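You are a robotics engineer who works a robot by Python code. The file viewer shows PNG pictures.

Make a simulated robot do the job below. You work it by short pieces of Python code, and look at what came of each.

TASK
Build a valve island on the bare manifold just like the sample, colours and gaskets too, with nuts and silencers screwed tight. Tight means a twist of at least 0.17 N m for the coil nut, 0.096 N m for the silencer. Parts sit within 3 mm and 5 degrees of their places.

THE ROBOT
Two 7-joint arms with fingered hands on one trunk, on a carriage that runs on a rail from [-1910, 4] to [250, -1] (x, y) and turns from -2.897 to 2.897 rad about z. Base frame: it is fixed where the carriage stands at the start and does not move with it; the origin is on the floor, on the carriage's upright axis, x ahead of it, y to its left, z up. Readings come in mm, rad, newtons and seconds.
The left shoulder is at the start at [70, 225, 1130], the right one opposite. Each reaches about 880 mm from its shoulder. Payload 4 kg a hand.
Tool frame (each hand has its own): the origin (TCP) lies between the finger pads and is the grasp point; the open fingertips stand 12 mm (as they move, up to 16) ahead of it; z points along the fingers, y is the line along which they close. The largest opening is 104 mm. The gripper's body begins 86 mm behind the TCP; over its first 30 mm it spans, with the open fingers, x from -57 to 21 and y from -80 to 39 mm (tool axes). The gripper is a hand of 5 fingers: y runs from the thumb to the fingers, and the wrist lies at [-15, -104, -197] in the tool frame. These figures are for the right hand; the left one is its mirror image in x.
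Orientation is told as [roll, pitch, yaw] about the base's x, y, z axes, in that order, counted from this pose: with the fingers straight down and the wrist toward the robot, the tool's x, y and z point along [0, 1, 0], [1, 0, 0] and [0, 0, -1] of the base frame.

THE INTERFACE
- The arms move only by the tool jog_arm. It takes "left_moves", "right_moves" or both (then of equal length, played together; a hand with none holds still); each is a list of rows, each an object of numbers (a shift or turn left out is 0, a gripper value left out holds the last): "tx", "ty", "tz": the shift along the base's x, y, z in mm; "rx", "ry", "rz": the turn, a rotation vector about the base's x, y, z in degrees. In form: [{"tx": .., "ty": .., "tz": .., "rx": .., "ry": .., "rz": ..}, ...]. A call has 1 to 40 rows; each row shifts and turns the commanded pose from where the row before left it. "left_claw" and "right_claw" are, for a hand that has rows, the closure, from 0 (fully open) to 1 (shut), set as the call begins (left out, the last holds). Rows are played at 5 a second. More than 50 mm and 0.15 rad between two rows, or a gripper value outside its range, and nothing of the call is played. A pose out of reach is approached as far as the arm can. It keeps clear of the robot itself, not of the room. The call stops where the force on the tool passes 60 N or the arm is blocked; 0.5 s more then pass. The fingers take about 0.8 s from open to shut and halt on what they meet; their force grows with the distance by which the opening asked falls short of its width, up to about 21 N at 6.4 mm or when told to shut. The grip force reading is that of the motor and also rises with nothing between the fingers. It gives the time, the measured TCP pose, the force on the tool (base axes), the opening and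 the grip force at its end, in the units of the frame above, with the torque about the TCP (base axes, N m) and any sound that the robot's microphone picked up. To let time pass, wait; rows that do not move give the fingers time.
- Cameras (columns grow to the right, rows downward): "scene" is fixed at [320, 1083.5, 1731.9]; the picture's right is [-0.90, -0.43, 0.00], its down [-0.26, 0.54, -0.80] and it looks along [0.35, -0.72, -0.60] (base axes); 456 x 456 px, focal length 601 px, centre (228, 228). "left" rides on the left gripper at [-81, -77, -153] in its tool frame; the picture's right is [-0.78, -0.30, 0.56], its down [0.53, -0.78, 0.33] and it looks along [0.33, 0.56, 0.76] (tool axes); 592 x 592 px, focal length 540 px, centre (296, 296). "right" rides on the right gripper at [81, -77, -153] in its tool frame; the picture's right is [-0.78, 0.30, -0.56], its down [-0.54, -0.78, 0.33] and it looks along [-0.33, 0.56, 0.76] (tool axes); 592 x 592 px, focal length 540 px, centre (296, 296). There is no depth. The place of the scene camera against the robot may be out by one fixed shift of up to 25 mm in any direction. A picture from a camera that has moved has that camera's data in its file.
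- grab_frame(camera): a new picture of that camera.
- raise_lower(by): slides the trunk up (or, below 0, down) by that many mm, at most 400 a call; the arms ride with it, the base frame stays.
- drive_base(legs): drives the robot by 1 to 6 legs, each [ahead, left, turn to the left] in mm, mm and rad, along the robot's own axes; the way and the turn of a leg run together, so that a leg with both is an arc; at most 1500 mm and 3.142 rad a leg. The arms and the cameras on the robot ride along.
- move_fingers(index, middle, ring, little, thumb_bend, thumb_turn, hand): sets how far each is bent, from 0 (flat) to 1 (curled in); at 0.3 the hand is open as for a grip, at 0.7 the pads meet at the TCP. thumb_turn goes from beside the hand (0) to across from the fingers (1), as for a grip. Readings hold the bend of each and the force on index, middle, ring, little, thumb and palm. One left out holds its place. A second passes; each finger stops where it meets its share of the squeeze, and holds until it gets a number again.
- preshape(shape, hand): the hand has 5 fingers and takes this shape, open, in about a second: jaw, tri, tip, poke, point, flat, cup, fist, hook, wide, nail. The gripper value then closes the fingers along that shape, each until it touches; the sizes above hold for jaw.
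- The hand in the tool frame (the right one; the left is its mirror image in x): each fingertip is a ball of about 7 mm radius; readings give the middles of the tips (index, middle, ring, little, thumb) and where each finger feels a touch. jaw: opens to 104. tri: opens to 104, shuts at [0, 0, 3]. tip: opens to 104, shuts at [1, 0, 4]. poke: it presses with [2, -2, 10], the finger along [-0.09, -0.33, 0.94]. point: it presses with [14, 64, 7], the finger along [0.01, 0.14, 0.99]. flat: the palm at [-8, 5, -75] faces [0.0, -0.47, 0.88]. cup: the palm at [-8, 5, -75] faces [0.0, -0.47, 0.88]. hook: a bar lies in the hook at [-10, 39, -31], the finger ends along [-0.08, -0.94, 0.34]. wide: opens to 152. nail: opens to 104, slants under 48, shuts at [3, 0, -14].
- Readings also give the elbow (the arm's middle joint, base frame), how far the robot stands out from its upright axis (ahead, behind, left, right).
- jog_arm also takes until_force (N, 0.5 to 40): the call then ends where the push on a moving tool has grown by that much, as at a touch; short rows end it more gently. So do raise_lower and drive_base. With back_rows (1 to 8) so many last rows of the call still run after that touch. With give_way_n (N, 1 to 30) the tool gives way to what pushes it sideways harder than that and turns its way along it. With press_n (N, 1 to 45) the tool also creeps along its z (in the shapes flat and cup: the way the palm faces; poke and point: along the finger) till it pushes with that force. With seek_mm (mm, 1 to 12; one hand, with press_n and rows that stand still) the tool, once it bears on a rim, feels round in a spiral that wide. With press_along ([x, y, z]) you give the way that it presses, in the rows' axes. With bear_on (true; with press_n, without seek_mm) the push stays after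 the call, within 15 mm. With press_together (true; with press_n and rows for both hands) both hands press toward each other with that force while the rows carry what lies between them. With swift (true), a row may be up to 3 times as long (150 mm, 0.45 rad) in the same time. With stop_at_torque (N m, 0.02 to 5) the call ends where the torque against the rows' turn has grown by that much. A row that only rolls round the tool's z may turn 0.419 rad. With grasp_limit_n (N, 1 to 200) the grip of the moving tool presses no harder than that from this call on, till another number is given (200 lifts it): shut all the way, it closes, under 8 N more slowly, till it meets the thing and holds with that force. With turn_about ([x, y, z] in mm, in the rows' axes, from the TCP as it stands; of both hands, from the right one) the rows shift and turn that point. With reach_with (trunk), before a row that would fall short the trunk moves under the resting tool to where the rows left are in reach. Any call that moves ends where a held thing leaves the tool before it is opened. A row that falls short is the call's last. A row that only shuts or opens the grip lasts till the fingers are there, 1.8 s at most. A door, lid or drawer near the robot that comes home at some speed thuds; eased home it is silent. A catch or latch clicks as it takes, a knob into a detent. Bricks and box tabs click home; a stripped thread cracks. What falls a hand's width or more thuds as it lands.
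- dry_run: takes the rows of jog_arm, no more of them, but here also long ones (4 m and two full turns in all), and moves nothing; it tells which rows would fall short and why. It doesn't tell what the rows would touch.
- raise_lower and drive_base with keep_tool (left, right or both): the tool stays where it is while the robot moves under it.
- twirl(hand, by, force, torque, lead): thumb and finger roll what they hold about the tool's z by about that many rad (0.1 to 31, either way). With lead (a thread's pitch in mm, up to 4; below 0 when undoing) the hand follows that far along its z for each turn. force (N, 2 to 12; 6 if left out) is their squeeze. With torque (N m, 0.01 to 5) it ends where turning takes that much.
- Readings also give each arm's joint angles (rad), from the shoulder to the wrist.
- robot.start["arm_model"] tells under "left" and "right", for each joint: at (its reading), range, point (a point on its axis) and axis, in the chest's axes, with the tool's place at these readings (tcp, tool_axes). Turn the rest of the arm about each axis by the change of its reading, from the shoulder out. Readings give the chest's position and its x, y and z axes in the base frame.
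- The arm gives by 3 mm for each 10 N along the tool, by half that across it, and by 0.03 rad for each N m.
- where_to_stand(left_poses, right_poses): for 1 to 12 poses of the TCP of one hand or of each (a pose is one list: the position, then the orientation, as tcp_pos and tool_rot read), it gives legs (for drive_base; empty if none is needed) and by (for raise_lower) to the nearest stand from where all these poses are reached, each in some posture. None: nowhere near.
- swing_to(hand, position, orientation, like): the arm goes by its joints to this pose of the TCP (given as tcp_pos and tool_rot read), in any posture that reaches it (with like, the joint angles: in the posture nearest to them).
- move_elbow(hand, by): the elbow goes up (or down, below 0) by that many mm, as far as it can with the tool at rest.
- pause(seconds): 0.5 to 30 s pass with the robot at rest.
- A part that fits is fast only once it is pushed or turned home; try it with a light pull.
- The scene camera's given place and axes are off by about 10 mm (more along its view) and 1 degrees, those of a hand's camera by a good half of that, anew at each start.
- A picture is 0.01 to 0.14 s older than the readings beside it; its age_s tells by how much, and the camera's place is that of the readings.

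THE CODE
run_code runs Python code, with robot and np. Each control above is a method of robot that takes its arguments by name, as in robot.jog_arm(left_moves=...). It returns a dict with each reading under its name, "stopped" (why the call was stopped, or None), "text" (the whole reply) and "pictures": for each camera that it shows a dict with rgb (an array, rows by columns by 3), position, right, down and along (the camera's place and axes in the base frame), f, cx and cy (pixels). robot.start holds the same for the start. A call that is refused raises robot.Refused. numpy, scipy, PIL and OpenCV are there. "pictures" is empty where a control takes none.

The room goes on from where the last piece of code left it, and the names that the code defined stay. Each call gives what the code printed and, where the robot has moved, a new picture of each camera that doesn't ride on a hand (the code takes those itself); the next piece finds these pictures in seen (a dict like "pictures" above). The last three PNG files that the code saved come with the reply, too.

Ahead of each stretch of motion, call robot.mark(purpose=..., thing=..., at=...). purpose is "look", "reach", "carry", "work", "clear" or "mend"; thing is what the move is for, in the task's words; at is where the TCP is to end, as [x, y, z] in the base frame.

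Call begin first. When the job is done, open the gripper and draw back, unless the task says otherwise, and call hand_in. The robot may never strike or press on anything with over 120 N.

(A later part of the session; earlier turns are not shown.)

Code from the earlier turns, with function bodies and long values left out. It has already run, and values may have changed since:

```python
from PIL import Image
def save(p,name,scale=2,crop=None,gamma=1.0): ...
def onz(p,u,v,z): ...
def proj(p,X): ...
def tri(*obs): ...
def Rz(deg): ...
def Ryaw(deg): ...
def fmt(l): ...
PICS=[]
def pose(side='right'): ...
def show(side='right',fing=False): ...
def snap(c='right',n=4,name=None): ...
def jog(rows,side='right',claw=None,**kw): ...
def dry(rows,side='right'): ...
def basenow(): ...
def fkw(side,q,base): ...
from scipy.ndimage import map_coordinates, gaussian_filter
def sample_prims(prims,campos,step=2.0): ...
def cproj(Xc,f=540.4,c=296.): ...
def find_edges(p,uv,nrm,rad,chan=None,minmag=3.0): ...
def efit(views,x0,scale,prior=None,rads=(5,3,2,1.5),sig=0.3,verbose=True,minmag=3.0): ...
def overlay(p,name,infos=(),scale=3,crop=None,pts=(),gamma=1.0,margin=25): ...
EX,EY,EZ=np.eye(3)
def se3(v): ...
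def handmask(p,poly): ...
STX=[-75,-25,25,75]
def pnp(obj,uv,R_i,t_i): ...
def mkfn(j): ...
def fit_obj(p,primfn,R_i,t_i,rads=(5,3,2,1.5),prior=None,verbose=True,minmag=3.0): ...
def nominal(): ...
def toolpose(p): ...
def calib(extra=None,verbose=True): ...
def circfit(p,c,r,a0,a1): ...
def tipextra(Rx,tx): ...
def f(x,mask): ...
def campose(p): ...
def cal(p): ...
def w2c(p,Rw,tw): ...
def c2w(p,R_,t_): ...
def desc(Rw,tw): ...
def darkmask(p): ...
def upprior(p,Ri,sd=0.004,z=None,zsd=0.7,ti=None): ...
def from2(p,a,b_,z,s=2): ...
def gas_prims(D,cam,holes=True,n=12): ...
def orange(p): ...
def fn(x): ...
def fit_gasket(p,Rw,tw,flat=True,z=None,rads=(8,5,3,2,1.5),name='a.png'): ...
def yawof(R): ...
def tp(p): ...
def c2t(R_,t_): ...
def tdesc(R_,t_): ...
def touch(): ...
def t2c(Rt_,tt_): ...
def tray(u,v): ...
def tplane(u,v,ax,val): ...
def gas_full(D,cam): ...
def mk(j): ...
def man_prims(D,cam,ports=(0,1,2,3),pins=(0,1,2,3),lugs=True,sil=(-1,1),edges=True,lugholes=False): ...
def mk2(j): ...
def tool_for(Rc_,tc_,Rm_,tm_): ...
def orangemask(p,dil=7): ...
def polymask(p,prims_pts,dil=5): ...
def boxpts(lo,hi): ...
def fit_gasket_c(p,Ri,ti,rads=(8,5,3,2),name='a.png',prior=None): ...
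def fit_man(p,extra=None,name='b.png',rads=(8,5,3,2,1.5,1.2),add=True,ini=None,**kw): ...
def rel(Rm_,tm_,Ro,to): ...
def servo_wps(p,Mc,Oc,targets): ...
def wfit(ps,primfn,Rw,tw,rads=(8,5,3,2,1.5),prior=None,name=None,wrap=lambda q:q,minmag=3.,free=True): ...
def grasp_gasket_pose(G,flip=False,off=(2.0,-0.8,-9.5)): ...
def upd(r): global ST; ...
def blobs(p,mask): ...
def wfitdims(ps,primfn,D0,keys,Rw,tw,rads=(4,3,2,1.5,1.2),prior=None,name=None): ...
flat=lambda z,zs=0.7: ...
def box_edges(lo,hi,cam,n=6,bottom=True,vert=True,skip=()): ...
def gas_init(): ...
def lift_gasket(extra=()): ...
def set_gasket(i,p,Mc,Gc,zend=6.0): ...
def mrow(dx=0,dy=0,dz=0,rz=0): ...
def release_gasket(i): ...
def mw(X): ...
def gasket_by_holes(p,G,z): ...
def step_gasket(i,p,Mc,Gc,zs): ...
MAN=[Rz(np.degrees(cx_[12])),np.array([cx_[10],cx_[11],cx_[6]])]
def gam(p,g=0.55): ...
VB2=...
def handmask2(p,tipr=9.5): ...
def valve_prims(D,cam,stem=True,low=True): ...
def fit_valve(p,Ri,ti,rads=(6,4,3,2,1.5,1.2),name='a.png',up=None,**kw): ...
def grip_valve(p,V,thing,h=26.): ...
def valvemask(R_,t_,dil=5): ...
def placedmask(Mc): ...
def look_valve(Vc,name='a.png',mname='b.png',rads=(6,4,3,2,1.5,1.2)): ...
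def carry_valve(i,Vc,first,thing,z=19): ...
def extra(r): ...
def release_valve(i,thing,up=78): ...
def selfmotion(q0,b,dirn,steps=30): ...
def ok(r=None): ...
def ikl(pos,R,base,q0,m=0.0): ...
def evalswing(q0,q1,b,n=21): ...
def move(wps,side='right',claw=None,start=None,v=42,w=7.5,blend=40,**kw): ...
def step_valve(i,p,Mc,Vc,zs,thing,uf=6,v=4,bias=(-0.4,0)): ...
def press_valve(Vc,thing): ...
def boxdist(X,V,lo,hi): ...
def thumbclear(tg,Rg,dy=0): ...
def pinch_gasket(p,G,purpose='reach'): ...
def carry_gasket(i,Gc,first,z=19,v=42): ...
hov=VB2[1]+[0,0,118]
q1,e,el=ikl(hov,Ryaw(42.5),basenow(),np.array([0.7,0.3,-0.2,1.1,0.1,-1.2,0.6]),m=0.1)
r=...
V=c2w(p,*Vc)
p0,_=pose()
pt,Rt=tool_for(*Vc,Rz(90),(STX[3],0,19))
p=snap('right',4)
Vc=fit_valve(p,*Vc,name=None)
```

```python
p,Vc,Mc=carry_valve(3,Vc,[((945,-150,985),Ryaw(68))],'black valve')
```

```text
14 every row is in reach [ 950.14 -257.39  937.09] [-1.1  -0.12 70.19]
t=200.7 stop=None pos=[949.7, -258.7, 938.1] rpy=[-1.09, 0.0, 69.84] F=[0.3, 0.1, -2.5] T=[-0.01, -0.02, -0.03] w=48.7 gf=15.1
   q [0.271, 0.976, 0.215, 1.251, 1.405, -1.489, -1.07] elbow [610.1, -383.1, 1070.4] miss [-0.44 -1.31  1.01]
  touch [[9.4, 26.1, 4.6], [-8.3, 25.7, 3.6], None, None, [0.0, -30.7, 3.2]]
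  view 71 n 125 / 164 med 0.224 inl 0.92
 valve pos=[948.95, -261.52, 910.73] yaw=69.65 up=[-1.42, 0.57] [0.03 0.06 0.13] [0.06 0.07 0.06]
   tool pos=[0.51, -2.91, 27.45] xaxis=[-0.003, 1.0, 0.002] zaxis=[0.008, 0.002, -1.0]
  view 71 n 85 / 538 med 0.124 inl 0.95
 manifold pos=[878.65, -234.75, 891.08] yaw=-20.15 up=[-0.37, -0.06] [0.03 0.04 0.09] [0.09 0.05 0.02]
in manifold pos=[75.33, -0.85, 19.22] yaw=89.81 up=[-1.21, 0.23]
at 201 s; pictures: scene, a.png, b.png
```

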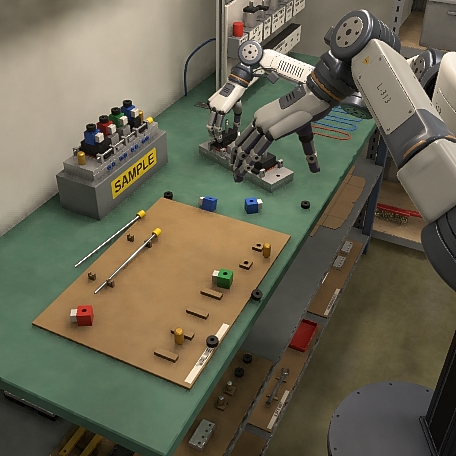

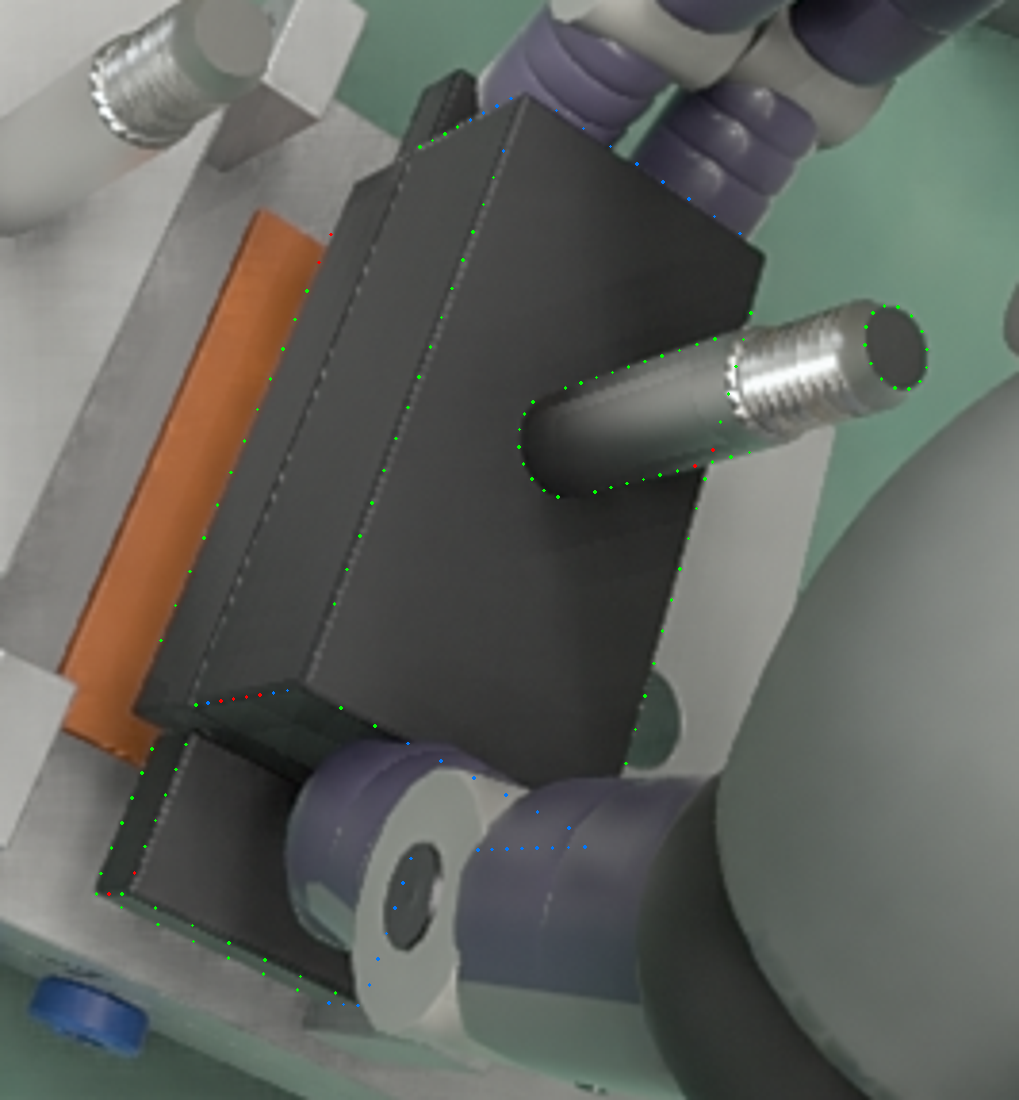

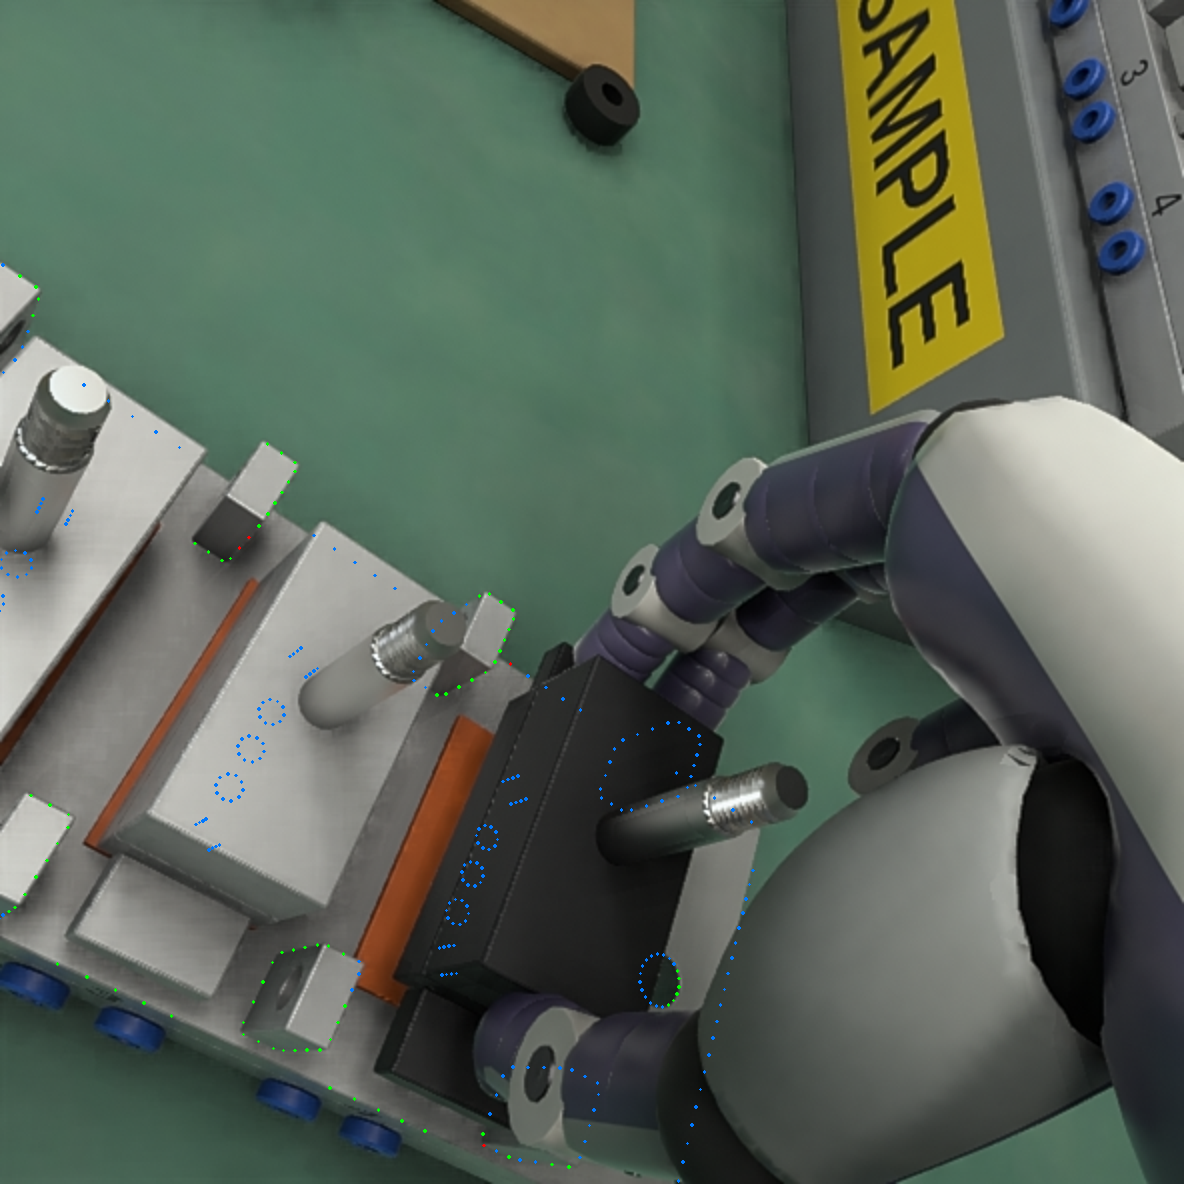

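```python
p,Vc,Mc=step_valve(3,p,Mc,Vc,[16.5,1.0],'black valve'); touch()
```

```text
t=202.3 stop=None pos=[949.5, -257.7, 921.2] rpy=[-0.23, -0.11, 70.24] F=[-0.7, -0.6, 2.0] T=[-0.05, -0.01, -0.02] w=48.7 gf=15.0
   q [0.278, 0.956, 0.199, 1.215, 1.401, -1.478, -1.101] elbow [610.0, -374.6, 1068.3] miss [-0.67  0.34  1.23]
  view 72 n 122 / 164 med 0.212 inl 0.89
 valve pos=[947.77, -259.59, 894.69] yaw=70.27 up=[-0.05, 0.09] [0.03 0.06 0.13] [0.06 0.07 0.07]
   tool pos=[0.63, -3.05, 27.18] xaxis=[0.001, 1.0, 0.004] zaxis=[-0.002, 0.004, -1.0]
  view 72 n 83 / 538 med 0.214 inl 0.92
 manifold pos=[877.93, -234.5, 890.93] yaw=-20.02 up=[-0.11, -0.04] [0.03 0.04 0.08] [0.08 0.05 0.03]
in manifold pos=[74.22, 0.34, 3.64] yaw=90.30 up=[0.01, 0.14]
  touch [[8.4, 25.5, 3.5], [-8.3, 26.1, 2.7], None, None, [0.4, -30.1, 3.1]]
at 202 s; pictures: scene, a.png
```

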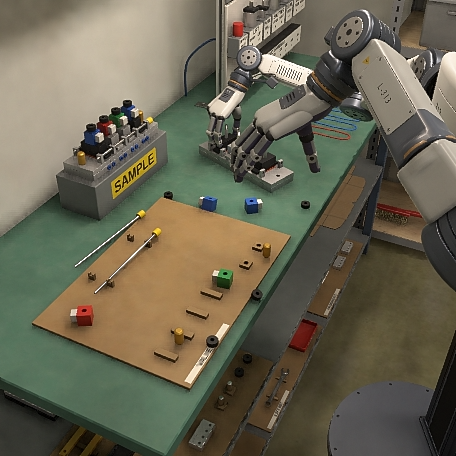

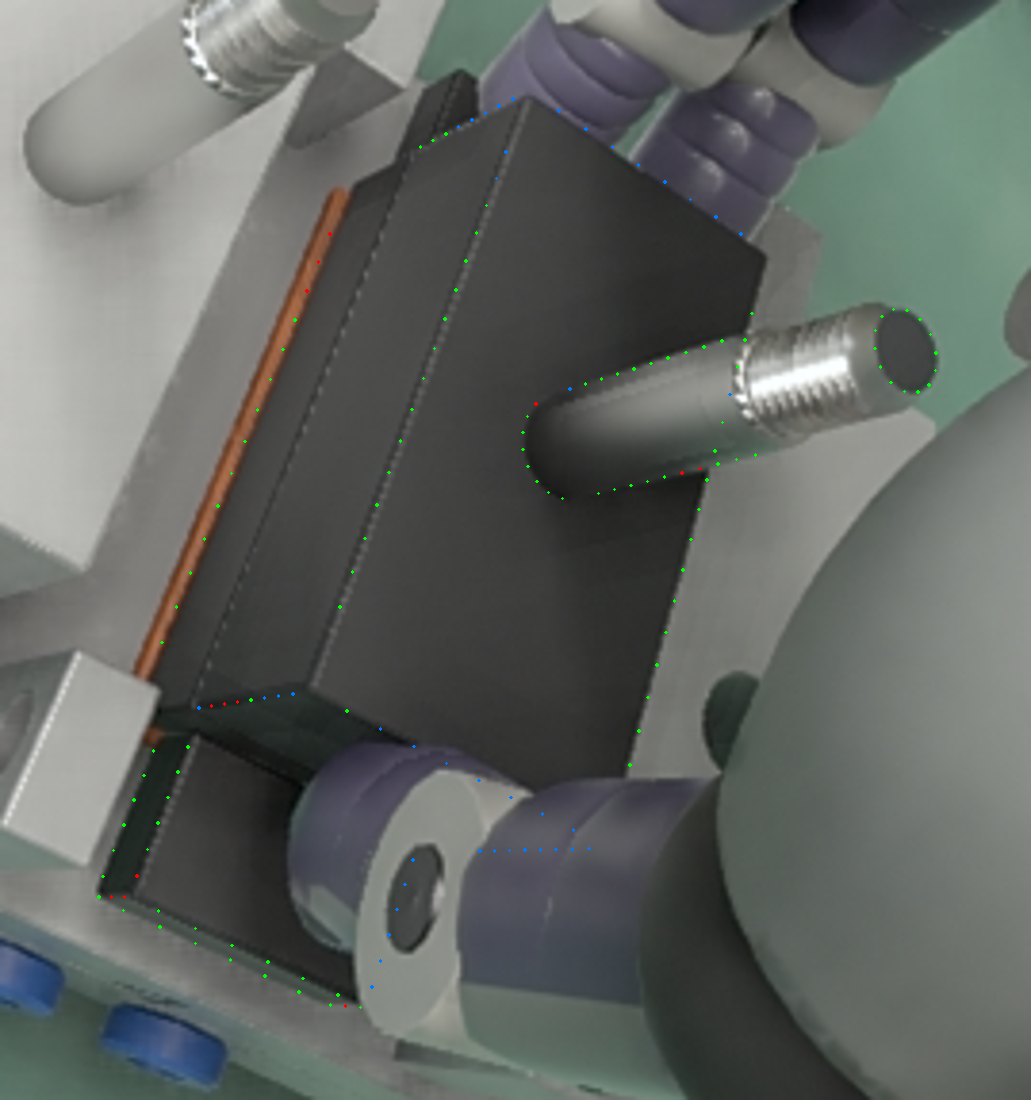

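```python
p,Vc,Mc=press_valve(Vc,'black valve')
release_valve(3,'black valve')
p0,_=pose()
move([(p0+[0,0,76],None)],blend=20)
p=snap('right',4); p['mask']=handmask2(p); save(p,'r.png',2)
Mc=fit_man(p,orangemask(p)|placedmask(w2c(p,*MAN)),name=None)
for i in (1,2,3):
    Vc=fit_valve(p,Mc[0]@Rz(90),Mc[0]@[STX[i],0,3]+Mc[1],name=None); print(i,desc(*rel(*Mc,*Vc)))
```

```text
t=203.3 stop=None pos=[948.7, -257.6, 921.4] rpy=[-0.46, -0.34, 70.19] F=[-0.2, -1.1, 7.7] T=[-0.06, 0.05, 0.0] w=49.3 gf=15.3
  >> []
  view 73 n 123 / 164 med 0.226 inl 0.96
 valve pos=[947.38, -259.79, 895.44] yaw=70.16 up=[-0.2, -0.07] [0.03 0.06 0.15] [0.07 0.08 0.06]
   tool pos=[0.79, -3.27, 26.22] xaxis=[0.001, 1.0, 0.003] zaxis=[-0.004, 0.003, -1.0]
  view 73 n 83 / 538 med 0.206 inl 0.87
 manifold pos=[877.61, -234.65, 891.38] yaw=-20.08 up=[-0.16, -0.06] [0.03 0.04 0.08] [0.09 0.05 0.03]
in manifold pos=[74.17, 0.36, 3.89] yaw=90.25 up=[-0.04, -0.02]
t=204.2 stop=None pos=[949.4, -256.3, 916.7] rpy=[-0.23, -0.23, 70.3] F=[0.2, -0.5, 0.2] T=[0.0, -0.01, 0.04] w=72.5 gf=0.0
t=205.4 stop=None pos=[949.9, -256.5, 989.0] rpy=[-0.23, -0.23, 70.3] F=[0.0, 0.5, -0.2] T=[-0.01, -0.01, 0.03] w=72.4 gf=0.1
   q [0.347, 1.026, 0.202, 1.283, 1.433, -1.576, -0.995] elbow [618.9, -381.5, 1091.1] miss [ 0.5 -0.2 -3.7]
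  view 74 n 115 / 503 med 0.15 inl 0.94
 manifold pos=[878.52, -234.75, 890.57] yaw=-19.94 up=[-0.05, -0.12] [0.05 0.05 0.16] [0.09 0.06 0.03]
  view 74 n 29 / 142 med 0.072 inl 0.97
 valve pos=[854.3, -226.21, 891.96] yaw=69.74 up=[0.42, 0.34] [0.82 0.1  1.82] [0.21 0.13 0.18]
   tool pos=[100.55, -4.94, 97.37] xaxis=[-0.008, 1.0, 0.011] zaxis=[-0.009, 0.011, -1.0]
1 pos=[-25.69, -0.23, 1.4] yaw=89.69 up=[0.29, 0.59]
  view 74 n 161 / 164 med 0.239 inl 0.86
 valve pos=[902.52, -243.16, 893.03] yaw=69.70 up=[0.22, 0.26] [0.04 0.04 0.19] [0.05 0.07 0.06]
   tool pos=[49.43, -4.57, 96.49] xaxis=[-0.009, 1.0, 0.009] zaxis=[-0.006, 0.009, -1.0]
2 pos=[25.43, 0.29, 2.46] yaw=89.64 up=[0.13, 0.45]
  view 74 n 153 / 164 med 0.19 inl 0.86
 valve pos=[948.62, -259.75, 894.21] yaw=70.13 up=[0.13, 0.13] [0.05 0.06 0.19] [0.06 0.08 0.06]
   tool pos=[0.43, -4.59, 95.48] xaxis=[-0.002, 1.0, 0.006] zaxis=[-0.005, 0.006, -1.0]
3 pos=[74.42, 0.42, 3.64] yaw=90.08 up=[0.08, 0.29]
at 205 s; pictures: scene, r.png
```

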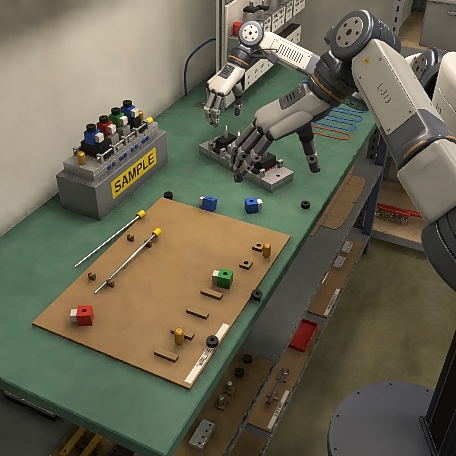

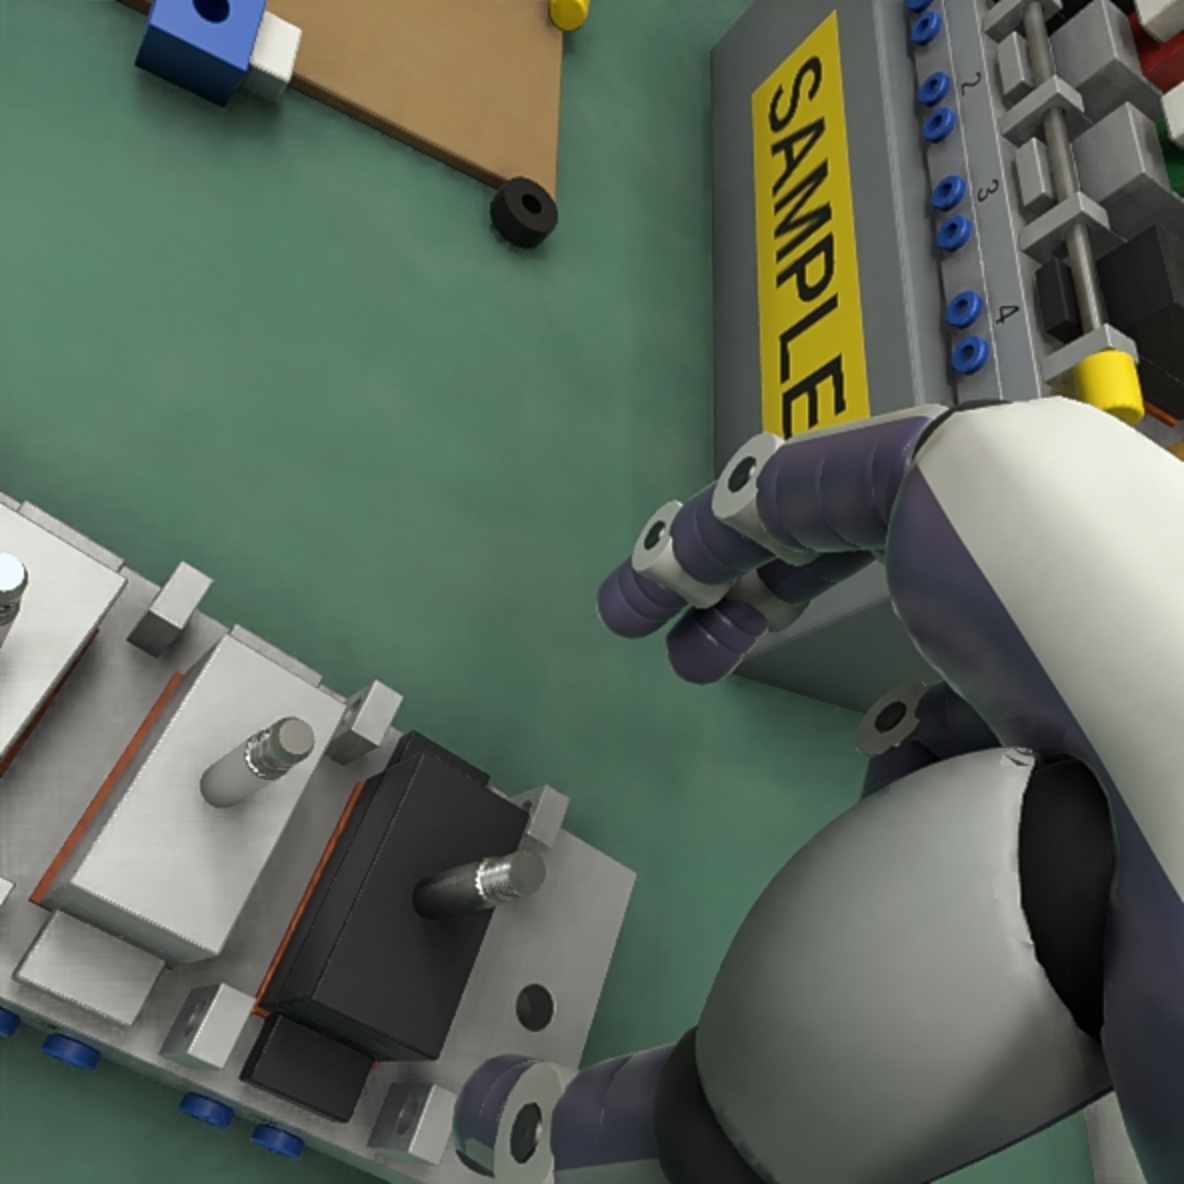

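```python
def vis(X):
    out=[]
    for q in PICS:
        if q['cam']!='right': continue
        c=cal(q); uv=proj(c,X); d=(np.array(X)-c['position'])@c['along']
        if d>0 and (uv>10).all() and (uv<582).all() and not (uv[0]>330 and uv[1]>200): out.append((q['idx'],np.round(uv).astype(int).tolist(),int(d)))
    return out
for n,X in dict(k1=(997,108,879),t1=(1032,324,867),k2=(921,163,885),t2=(939,380,873)).items(): print(n,vis(X))
save(PICS[70],'a.png',8,crop=(25,85,175,215)); save(PICS[70],'b.png',10,crop=(205,160,285,250)); save(PICS[62],'c.png',6,crop=(80,50,310,230))
print(onz(cal(PICS[61]),528,162,864))
```

```text
k1 [(5, [243, 63], 512), (6, [452, 142], 458), (7, [534, 89], 398), (10, [313, 33], 456), (40, [459, 73], 447), (41, [474, 62], 435), (42, [474, 62], 435), (53, [415, 33], 429), (54, [420, 18], 420), (55, [420, 19], 420), (62, [279, 107], 303), (63, [322, 66], 276), (67, [319, 34], 457)]
t1 [(6, [499, 56], 601), (27, [580, 195], 436), (39, [471, 193], 336), (70, [234, 187], 351)]
k2 [(6, [409, 42], 463), (62, [189, 193], 241), (63, [234, 152], 214), (70, [200, 507], 250)]
t2 [(13, [574, 174], 474), (17, [580, 160], 468), (25, [477, 120], 423), (26, [545, 58], 379), (27, [502, 90], 407), (70, [60, 112], 292)]
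[1246.56 -561.27  864.  ]
at 205 s; pictures: a.png, b.png, c.png
```

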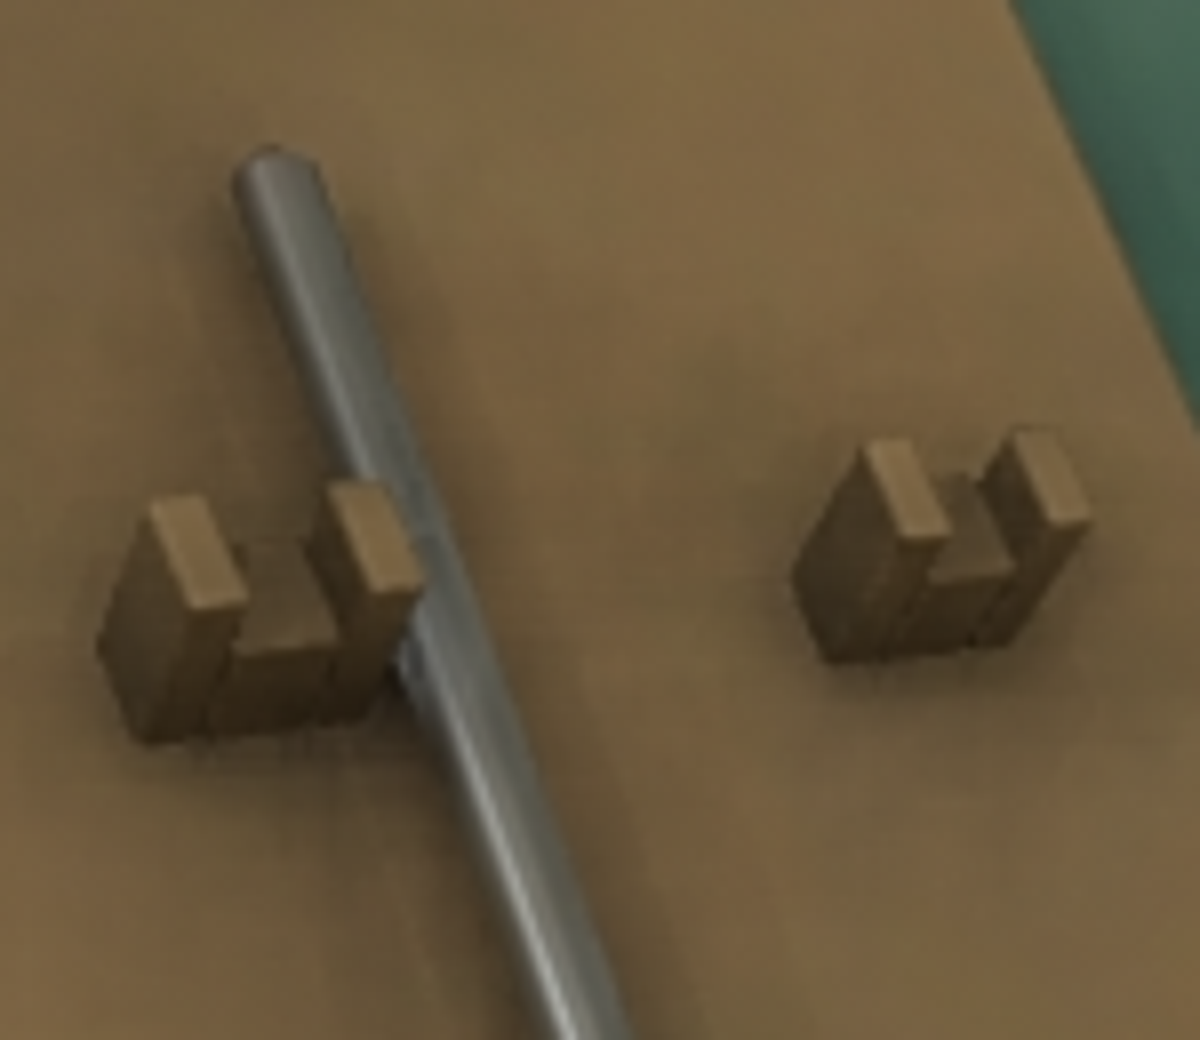

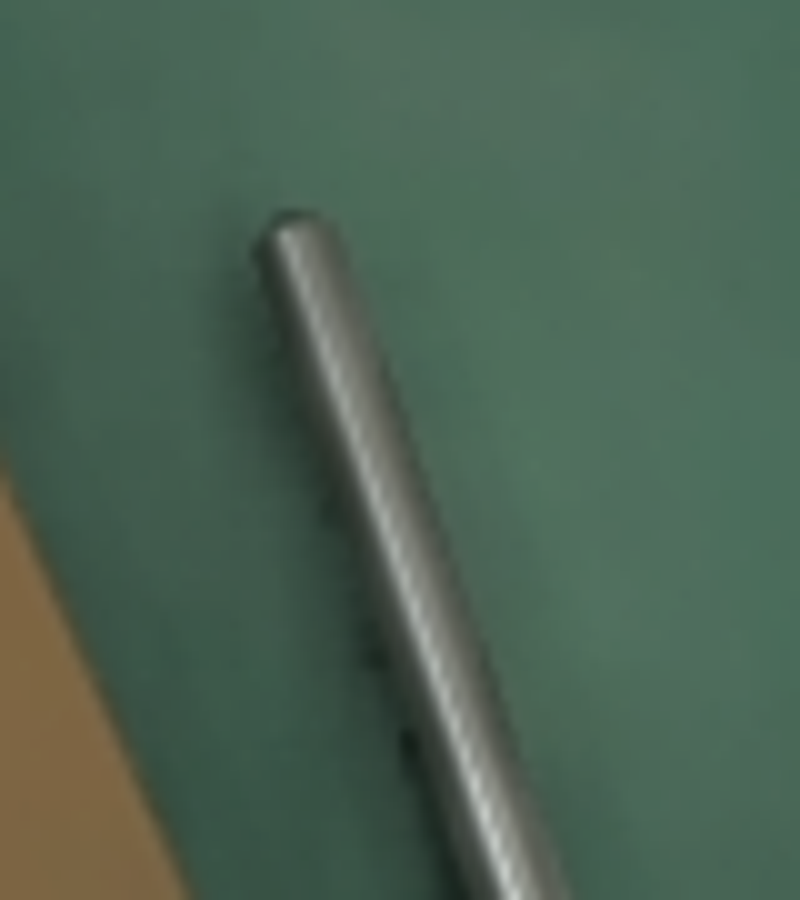

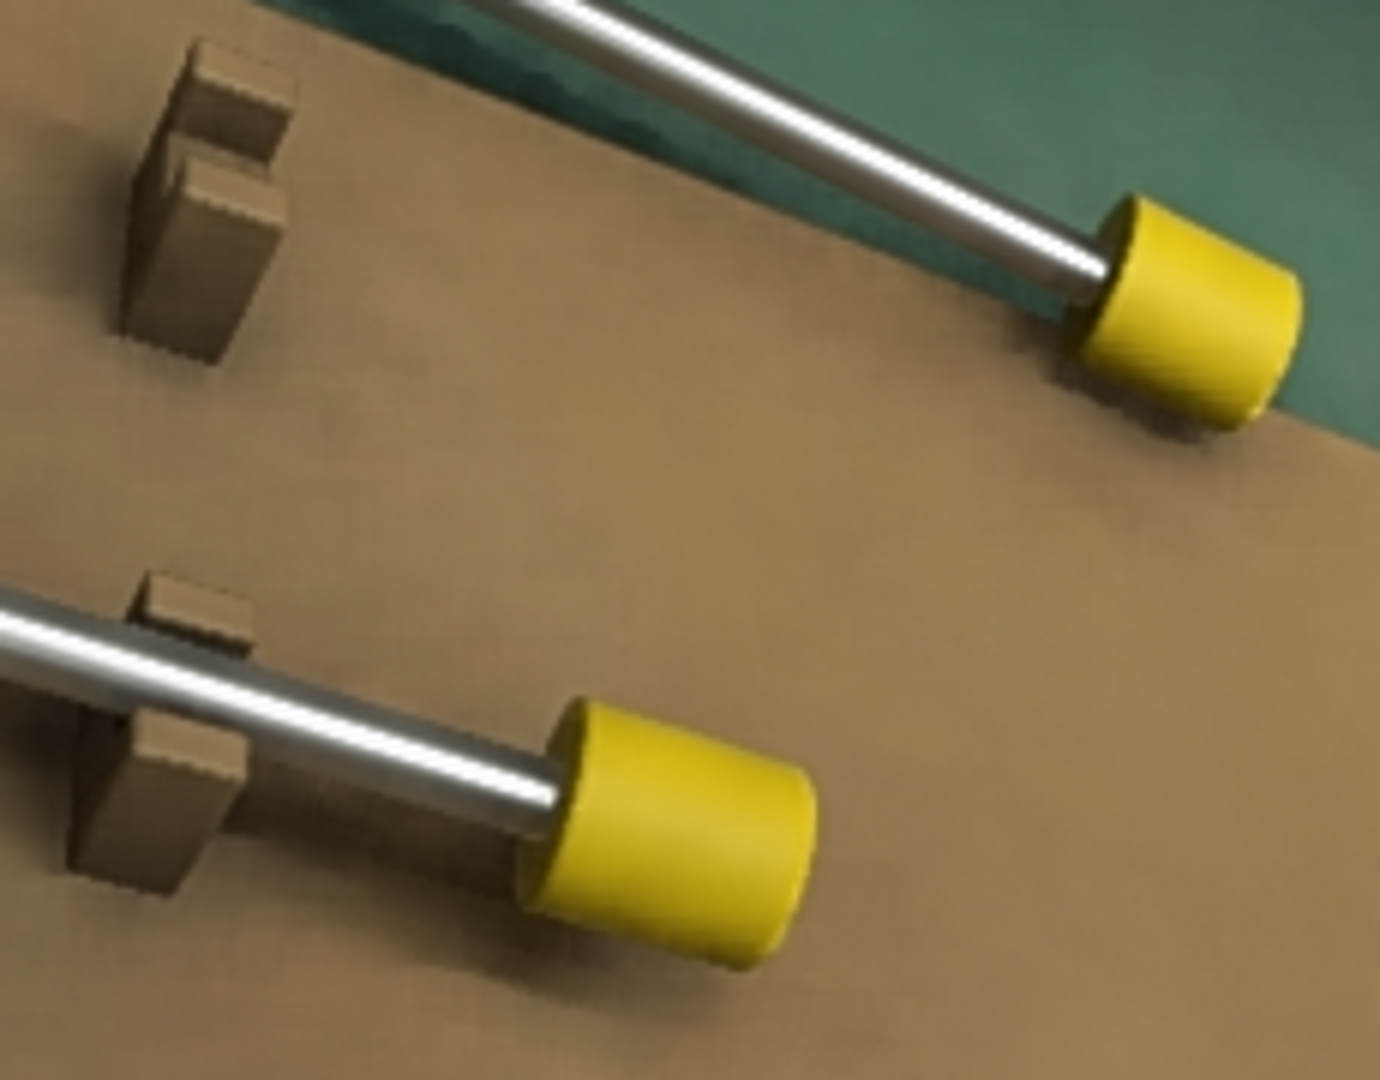

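```python
def rod_prims(D,cam,segs=None,knob=True,tip=True):
    L=D['L']; pr=[]
    for a,b_ in (segs or [(6,L-4)]):
        pr.append(('Y',(a,0,0),(b_,0,0),D['r'],max(4,int((b_-a)/3))))
    a=np.degrees(np.arctan2(cam[2],cam[1]))
    if knob:
        pr.append(('Y',(-D['kl']+1,0,0),(-1,0,0),D['kr'],8))
        if cam[0]>0:
            pr.append(('C',(0,0,0),EY,EZ,D['kr'],10,a-70,a+70)); pr.append(('C',(-D['kl'],0,0),EY,EZ,D['kr']-.3,10,a-70,a+70))
        else:
            pr.append(('C',(0,0,0),EY,EZ,D['kr']-.2,10,a-70,a+70)); pr.append(('C',(-D['kl'],0,0),EY,EZ,D['kr']-.2,8,a+110,a+250))
    if tip:
        if cam[0]<L: pr.append(('C',(L,0,0),EY,EZ,D['rt'],4,a-45,a+45))
        else: pr.append(('C',(L,0,0),EY,EZ,D['rt'],4,a+135,a+225))
    return pr
def frame_x(A,B):
    x=np.array(B,float)-A; x/=np.linalg.norm(x); y=np.cross([0,0,1],x); y/=np.linalg.norm(y); return np.stack([x,y,np.cross(x,y)],1)
RD=dict(L=212.,r=3.,kr=9.,kl=18.,rt=1.6)
def masked(i):
    q=dict(PICS[i]); 
    if q.get('mask') is None: q['mask']=handmask2(q)
    return q
q70=masked(70); q70['mask']=q70['mask']|polymask(None,np.array([(185,535),(265,325),(300,325),(365,368),(410,385),(330,520),(250,570)]),7)
q62=masked(62); q63=masked(63); q6=masked(6); q27=masked(27); q39=masked(39); q25=masked(25); q67=masked(67); q53=masked(53)
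k,e=tri((cal(q62),80+548/6,50+800/6),(cal(q70),193,492)); t,e2=tri((cal(q70),58.5,103.5),(cal(q25),478,114)); print(k,e,t,e2)
t=onz(cal(q70),58.5,104,872.5); print(t,np.linalg.norm(t-k))
noroll=lambda R,t:np.r_[R[2,1]/.002]
ROD2,D2=wfitdims([q70,q62,q63,q25,q6],lambda D,c:rod_prims(D,c),dict(RD,L=float(np.linalg.norm(t-k))),['L','r','kr','kl'],frame_x(k,t),k,rads=(5,4,3,2,1.5,1.2),prior=noroll,name='w')
print('tip',ROD2[1]+ROD2[0][:,0]*D2['L'],'slope',np.degrees(np.arcsin(ROD2[0][2,0])))
```

```text
[919.67 172.13 889.4 ] [1.3, 1.3] [939.05 384.13 874.86] [0.1, 0.1]
[940.07 385.36 872.5 ] 214.8755423825937
Traceback (most recent call last):
  File "code108", line 29, in <module>
    ROD2,D2=wfitdims([q70,q62,q63,q25,q6],lambda D,c:rod_prims(D,c),dict(RD,L=float(np.linalg.norm(t-k))),['L','r','kr','kl'],frame_x(k,t),k,rads=(5,4,3,2,1.5,1.2),prior=noroll,name='w')
            ~~~~~~~~^^^^^^^^^^^^^^^^^^^^^^^^^^^^^^^^^^^^^^^^^^^^^^^^^^^^^^^^^^^^^^^^^^^^^^^^^^^^^^^^^^^^^^^^^^^^^^^^^^^^^^^^^^^^^^^^^^^^^^^^^^^^^^^^^^^^^^^^^^^^^^^^^^^^^^^^^^^^^^^^^^^^^^
  File "code45", line 15, in wfitdims
    x,sd,info=efit([(q,mk(j)) for j,q in enumerate(ps)],np.r_[np.zeros(6+3*n),d0],[1,1,1,.005,.005,.005]+[1]*(3*n+len(keys)),prior=pri,rads=rads)
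              ~~~~^^^^^^^^^^^^^^^^^^^^^^^^^^^^^^^^^^^^^^^^^^^^^^^^^^^^^^^^^^^^^^^^^^^^^^^^^^^^^^^^^^^^^^^^^^^^^^^^^^^^^^^^^^^^^^^^^^^^^^^^^^^^^^^
  File "code13", line 63, in efit
    s=least_squares(f,x,x_scale=scale,max_nfev=25); x=s.x
  File "code13", line 59, in f
    uv,_,_=pts(p,fn,x); e=((uv-t)*n).sum(1)[ok]/sg
                            ~~^~
ValueError: operands could not be broadcast together with shapes (174,2) (176,2)
at 205 s; pictures: none, as the robot has not moved
```

```python
def rod_prims(D,cam,segs=None,knob=True,tip=True):
    L=D['L']; pr=[]
    for a,b_ in (segs or [(6,208)]):
        pr.append(('Y',(a,0,0),(b_,0,0),D['r'],max(4,int((b_-a)/3))))
    a=np.degrees(np.arctan2(cam[2],cam[1]))
    if knob:
        pr.append(('Y',(-D['kl']+1,0,0),(-1,0,0),D['kr'],8))
        if cam[0]>0:
            pr.append(('C',(0,0,0),EY,EZ,D['kr'],10,a-70,a+70)); pr.append(('C',(-D['kl'],0,0),EY,EZ,D['kr']-.3,10,a-70,a+70))
        else:
            pr.append(('C',(0,0,0),EY,EZ,D['kr']-.2,10,a-70,a+70)); pr.append(('C',(-D['kl'],0,0),EY,EZ,D['kr']-.2,8,a+110,a+250))
    if tip:
        if cam[0]<212: pr.append(('C',(L,0,0),EY,EZ,D['rt'],4,a-45,a+45))
        else: pr.append(('C',(L,0,0),EY,EZ,D['rt'],4,a+135,a+225))
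    return pr
ROD2,D2=wfitdims([q70,q62,q63,q25,q6],lambda D,c:rod_prims(D,c),dict(RD,L=214.),['L','r','kr','kl'],frame_x(k,t),k,rads=(5,4,3,2,1.5,1.2),prior=noroll,name='w')
print('tip',ROD2[1]+ROD2[0][:,0]*D2['L'],'slope',np.degrees(np.arcsin(ROD2[0][2,0])))
k1=onz(cal(q62),80+1095/6,50+275/6,879); t1=onz(cal(q70),205+28.5,160+22,867); print(k1,t1,np.linalg.norm(t1-k1))
ROD1,D1=wfitdims([q70,q62,q63,q39,q6,q67],lambda D,c:rod_prims(D,c),dict(RD,L=214.),['L','r','kr','kl'],frame_x(k1,t1),k1,rads=(5,4,3,2,1.5,1.2),prior=noroll)
print('tip',ROD1[1]+ROD1[0][:,0]*D1['L'],'slope',np.degrees(np.arcsin(ROD1[0][2,0])))
```

```text
view 70 n 111 / 174 med 0.417 inl 0.62
  view 62 n 57 / 174 med 0.187 inl 0.86
  view 63 n 63 / 174 med 0.119 inl 0.87
  view 25 n 44 / 172 med 0.201 inl 0.95
  view 6 n 94 / 172 med 0.436 inl 0.6
pos=[921.35, 172.23, 887.25] yaw=83.61 up=[0.61, 5.49] {'L': 218.67, 'r': 2.08, 'kr': 8.63, 'kl': 17.31} [0.73 0.01 0.05 0.07]
tip [945.58 388.53 866.17] slope -5.534055479812104
[1000.37  118.48  879.  ] [1033.46  327.19  867.  ] 211.65314738767412
  view 70 n 64 / 174 med 0.112 inl 0.98
  view 62 n 96 / 174 med 0.092 inl 0.8
  view 63 n 41 / 174 med 0.279 inl 0.83
  view 39 n 4 / 174 med 0.12 inl 1.0
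  view 6 n 138 / 172 med 0.218 inl 0.89
  view 67 n 42 / 172 med 0.244 inl 0.79
pos=[1002.48, 116.88, 877.65] yaw=80.99 up=[0.55, 3.5] {'L': 212.5, 'r': 1.11, 'kr': 7.39, 'kl': 17.9} [0.55 0.02 0.04 0.08]
tip [1035.68  326.36  864.5 ] slope -3.5457419152348217
at 205 s; pictures: w0.png, w1.png, w2.png
```

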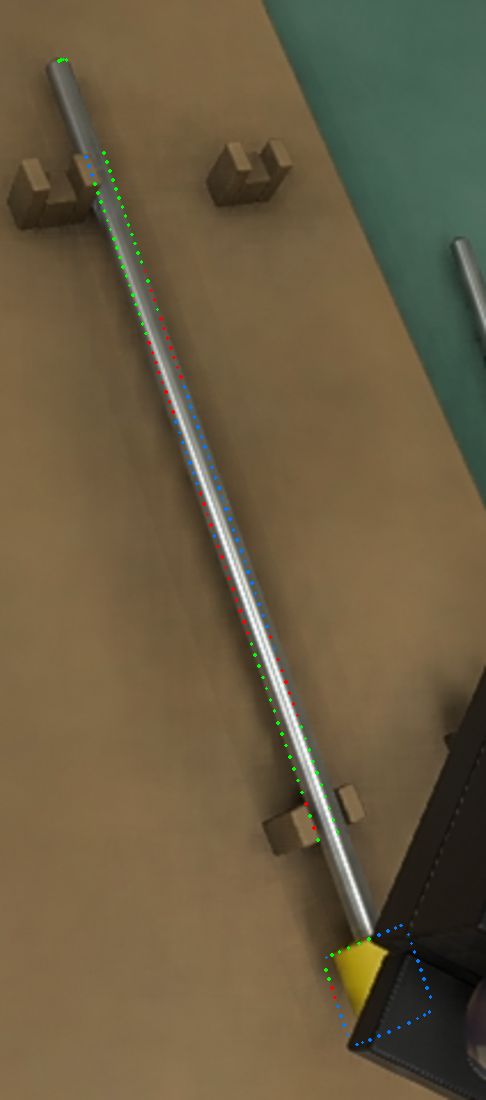

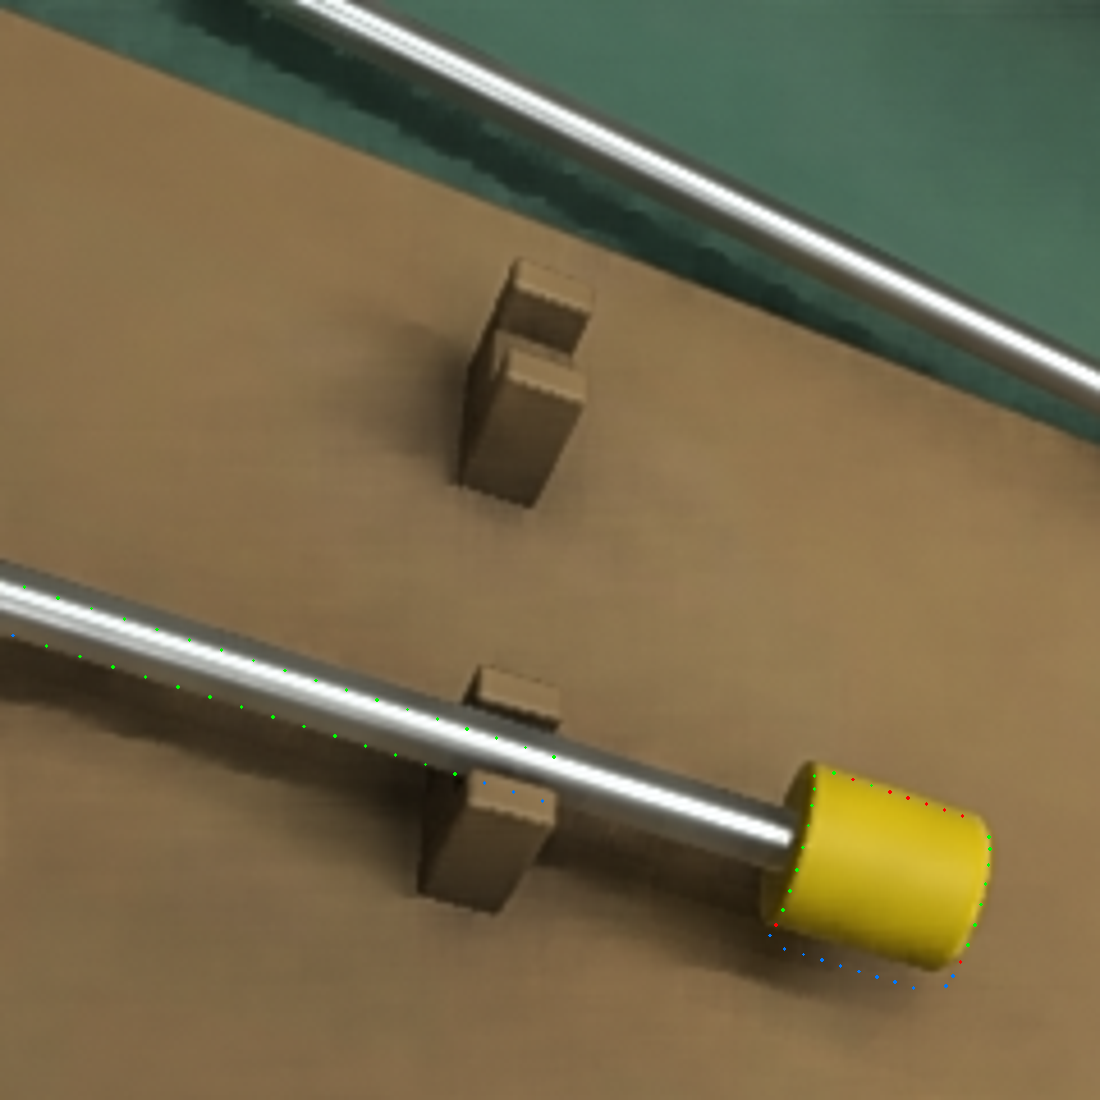

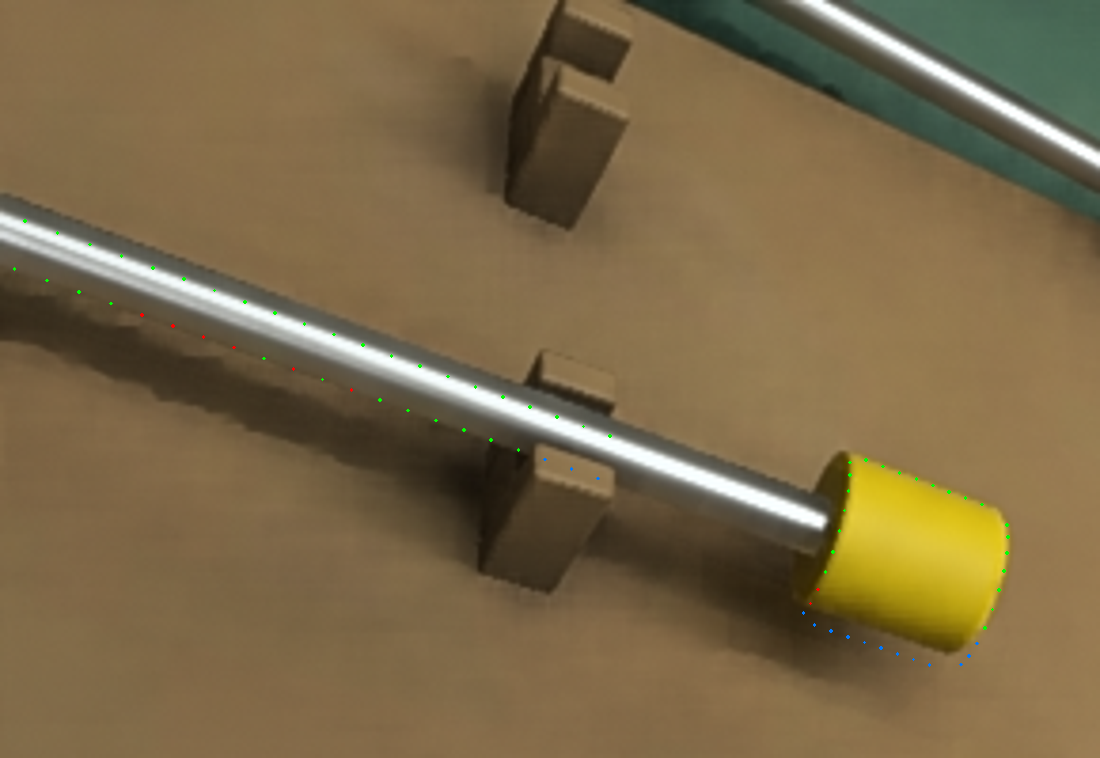

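```python
def strip(p,A,B,half=9,step=0.1,ds=1.0,img=None):
    """A,B in camera frame; returns straightened strip (along x across x 3), across in mm at the rod's depth"""
    A=np.array(A,float);B=np.array(B,float); L=np.linalg.norm(B-A); ax=(B-A)/L; n=np.cross(A,ax); n/=np.linalg.norm(n)
    s=np.arange(0,L,ds); w=np.arange(-half,half+1e-6,step)
    X=A+s[:,None,None]*ax+w[None,:,None]*n; uv=cproj(X,p['f'],p['cx'])-0.5
    im=p['rgb'] if img is None else img
    return np.stack([map_coordinates(im[...,c],[uv[...,1],uv[...,0]],order=3,mode='nearest') for c in range(3)],-1),s,w,n
def wc(p,X): Rc_,pc=campose(p); return Rc_.T@(np.array(X,float)-pc)
k=np.array([919.67,172.13,889.4]); t=np.array([939.05,384.13,874.86])
ims=[]
for q,A,B in[(q70,k-(t-k)*.1,t+(t-k)*.05),(q62,k-(t-k)*.1,t+(t-k)*.05),(q63,k-(t-k)*.1,t+(t-k)*.05),(q70,k1-(t1-k1)*.1,t1+(t1-k1)*.05),(q62,k1-(t1-k1)*.1,t1+(t1-k1)*.05),(q63,k1-(t1-k1)*.1,t1+(t1-k1)*.05)]:
    S,s,w,n=strip(q,wc(q,A),wc(q,B),half=10,step=0.125,ds=0.2); S=S[:1200].transpose(1,0,2).copy(); S[[56,80,104],::8]=(255,0,0); ims.append(S)
Image.fromarray(np.clip(255*(np.clip(np.vstack(ims),0,255)/255)**0.8,0,255).astype(np.uint8)).save('a.png')
```

```text
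at 205 s; pictures: a.png
```

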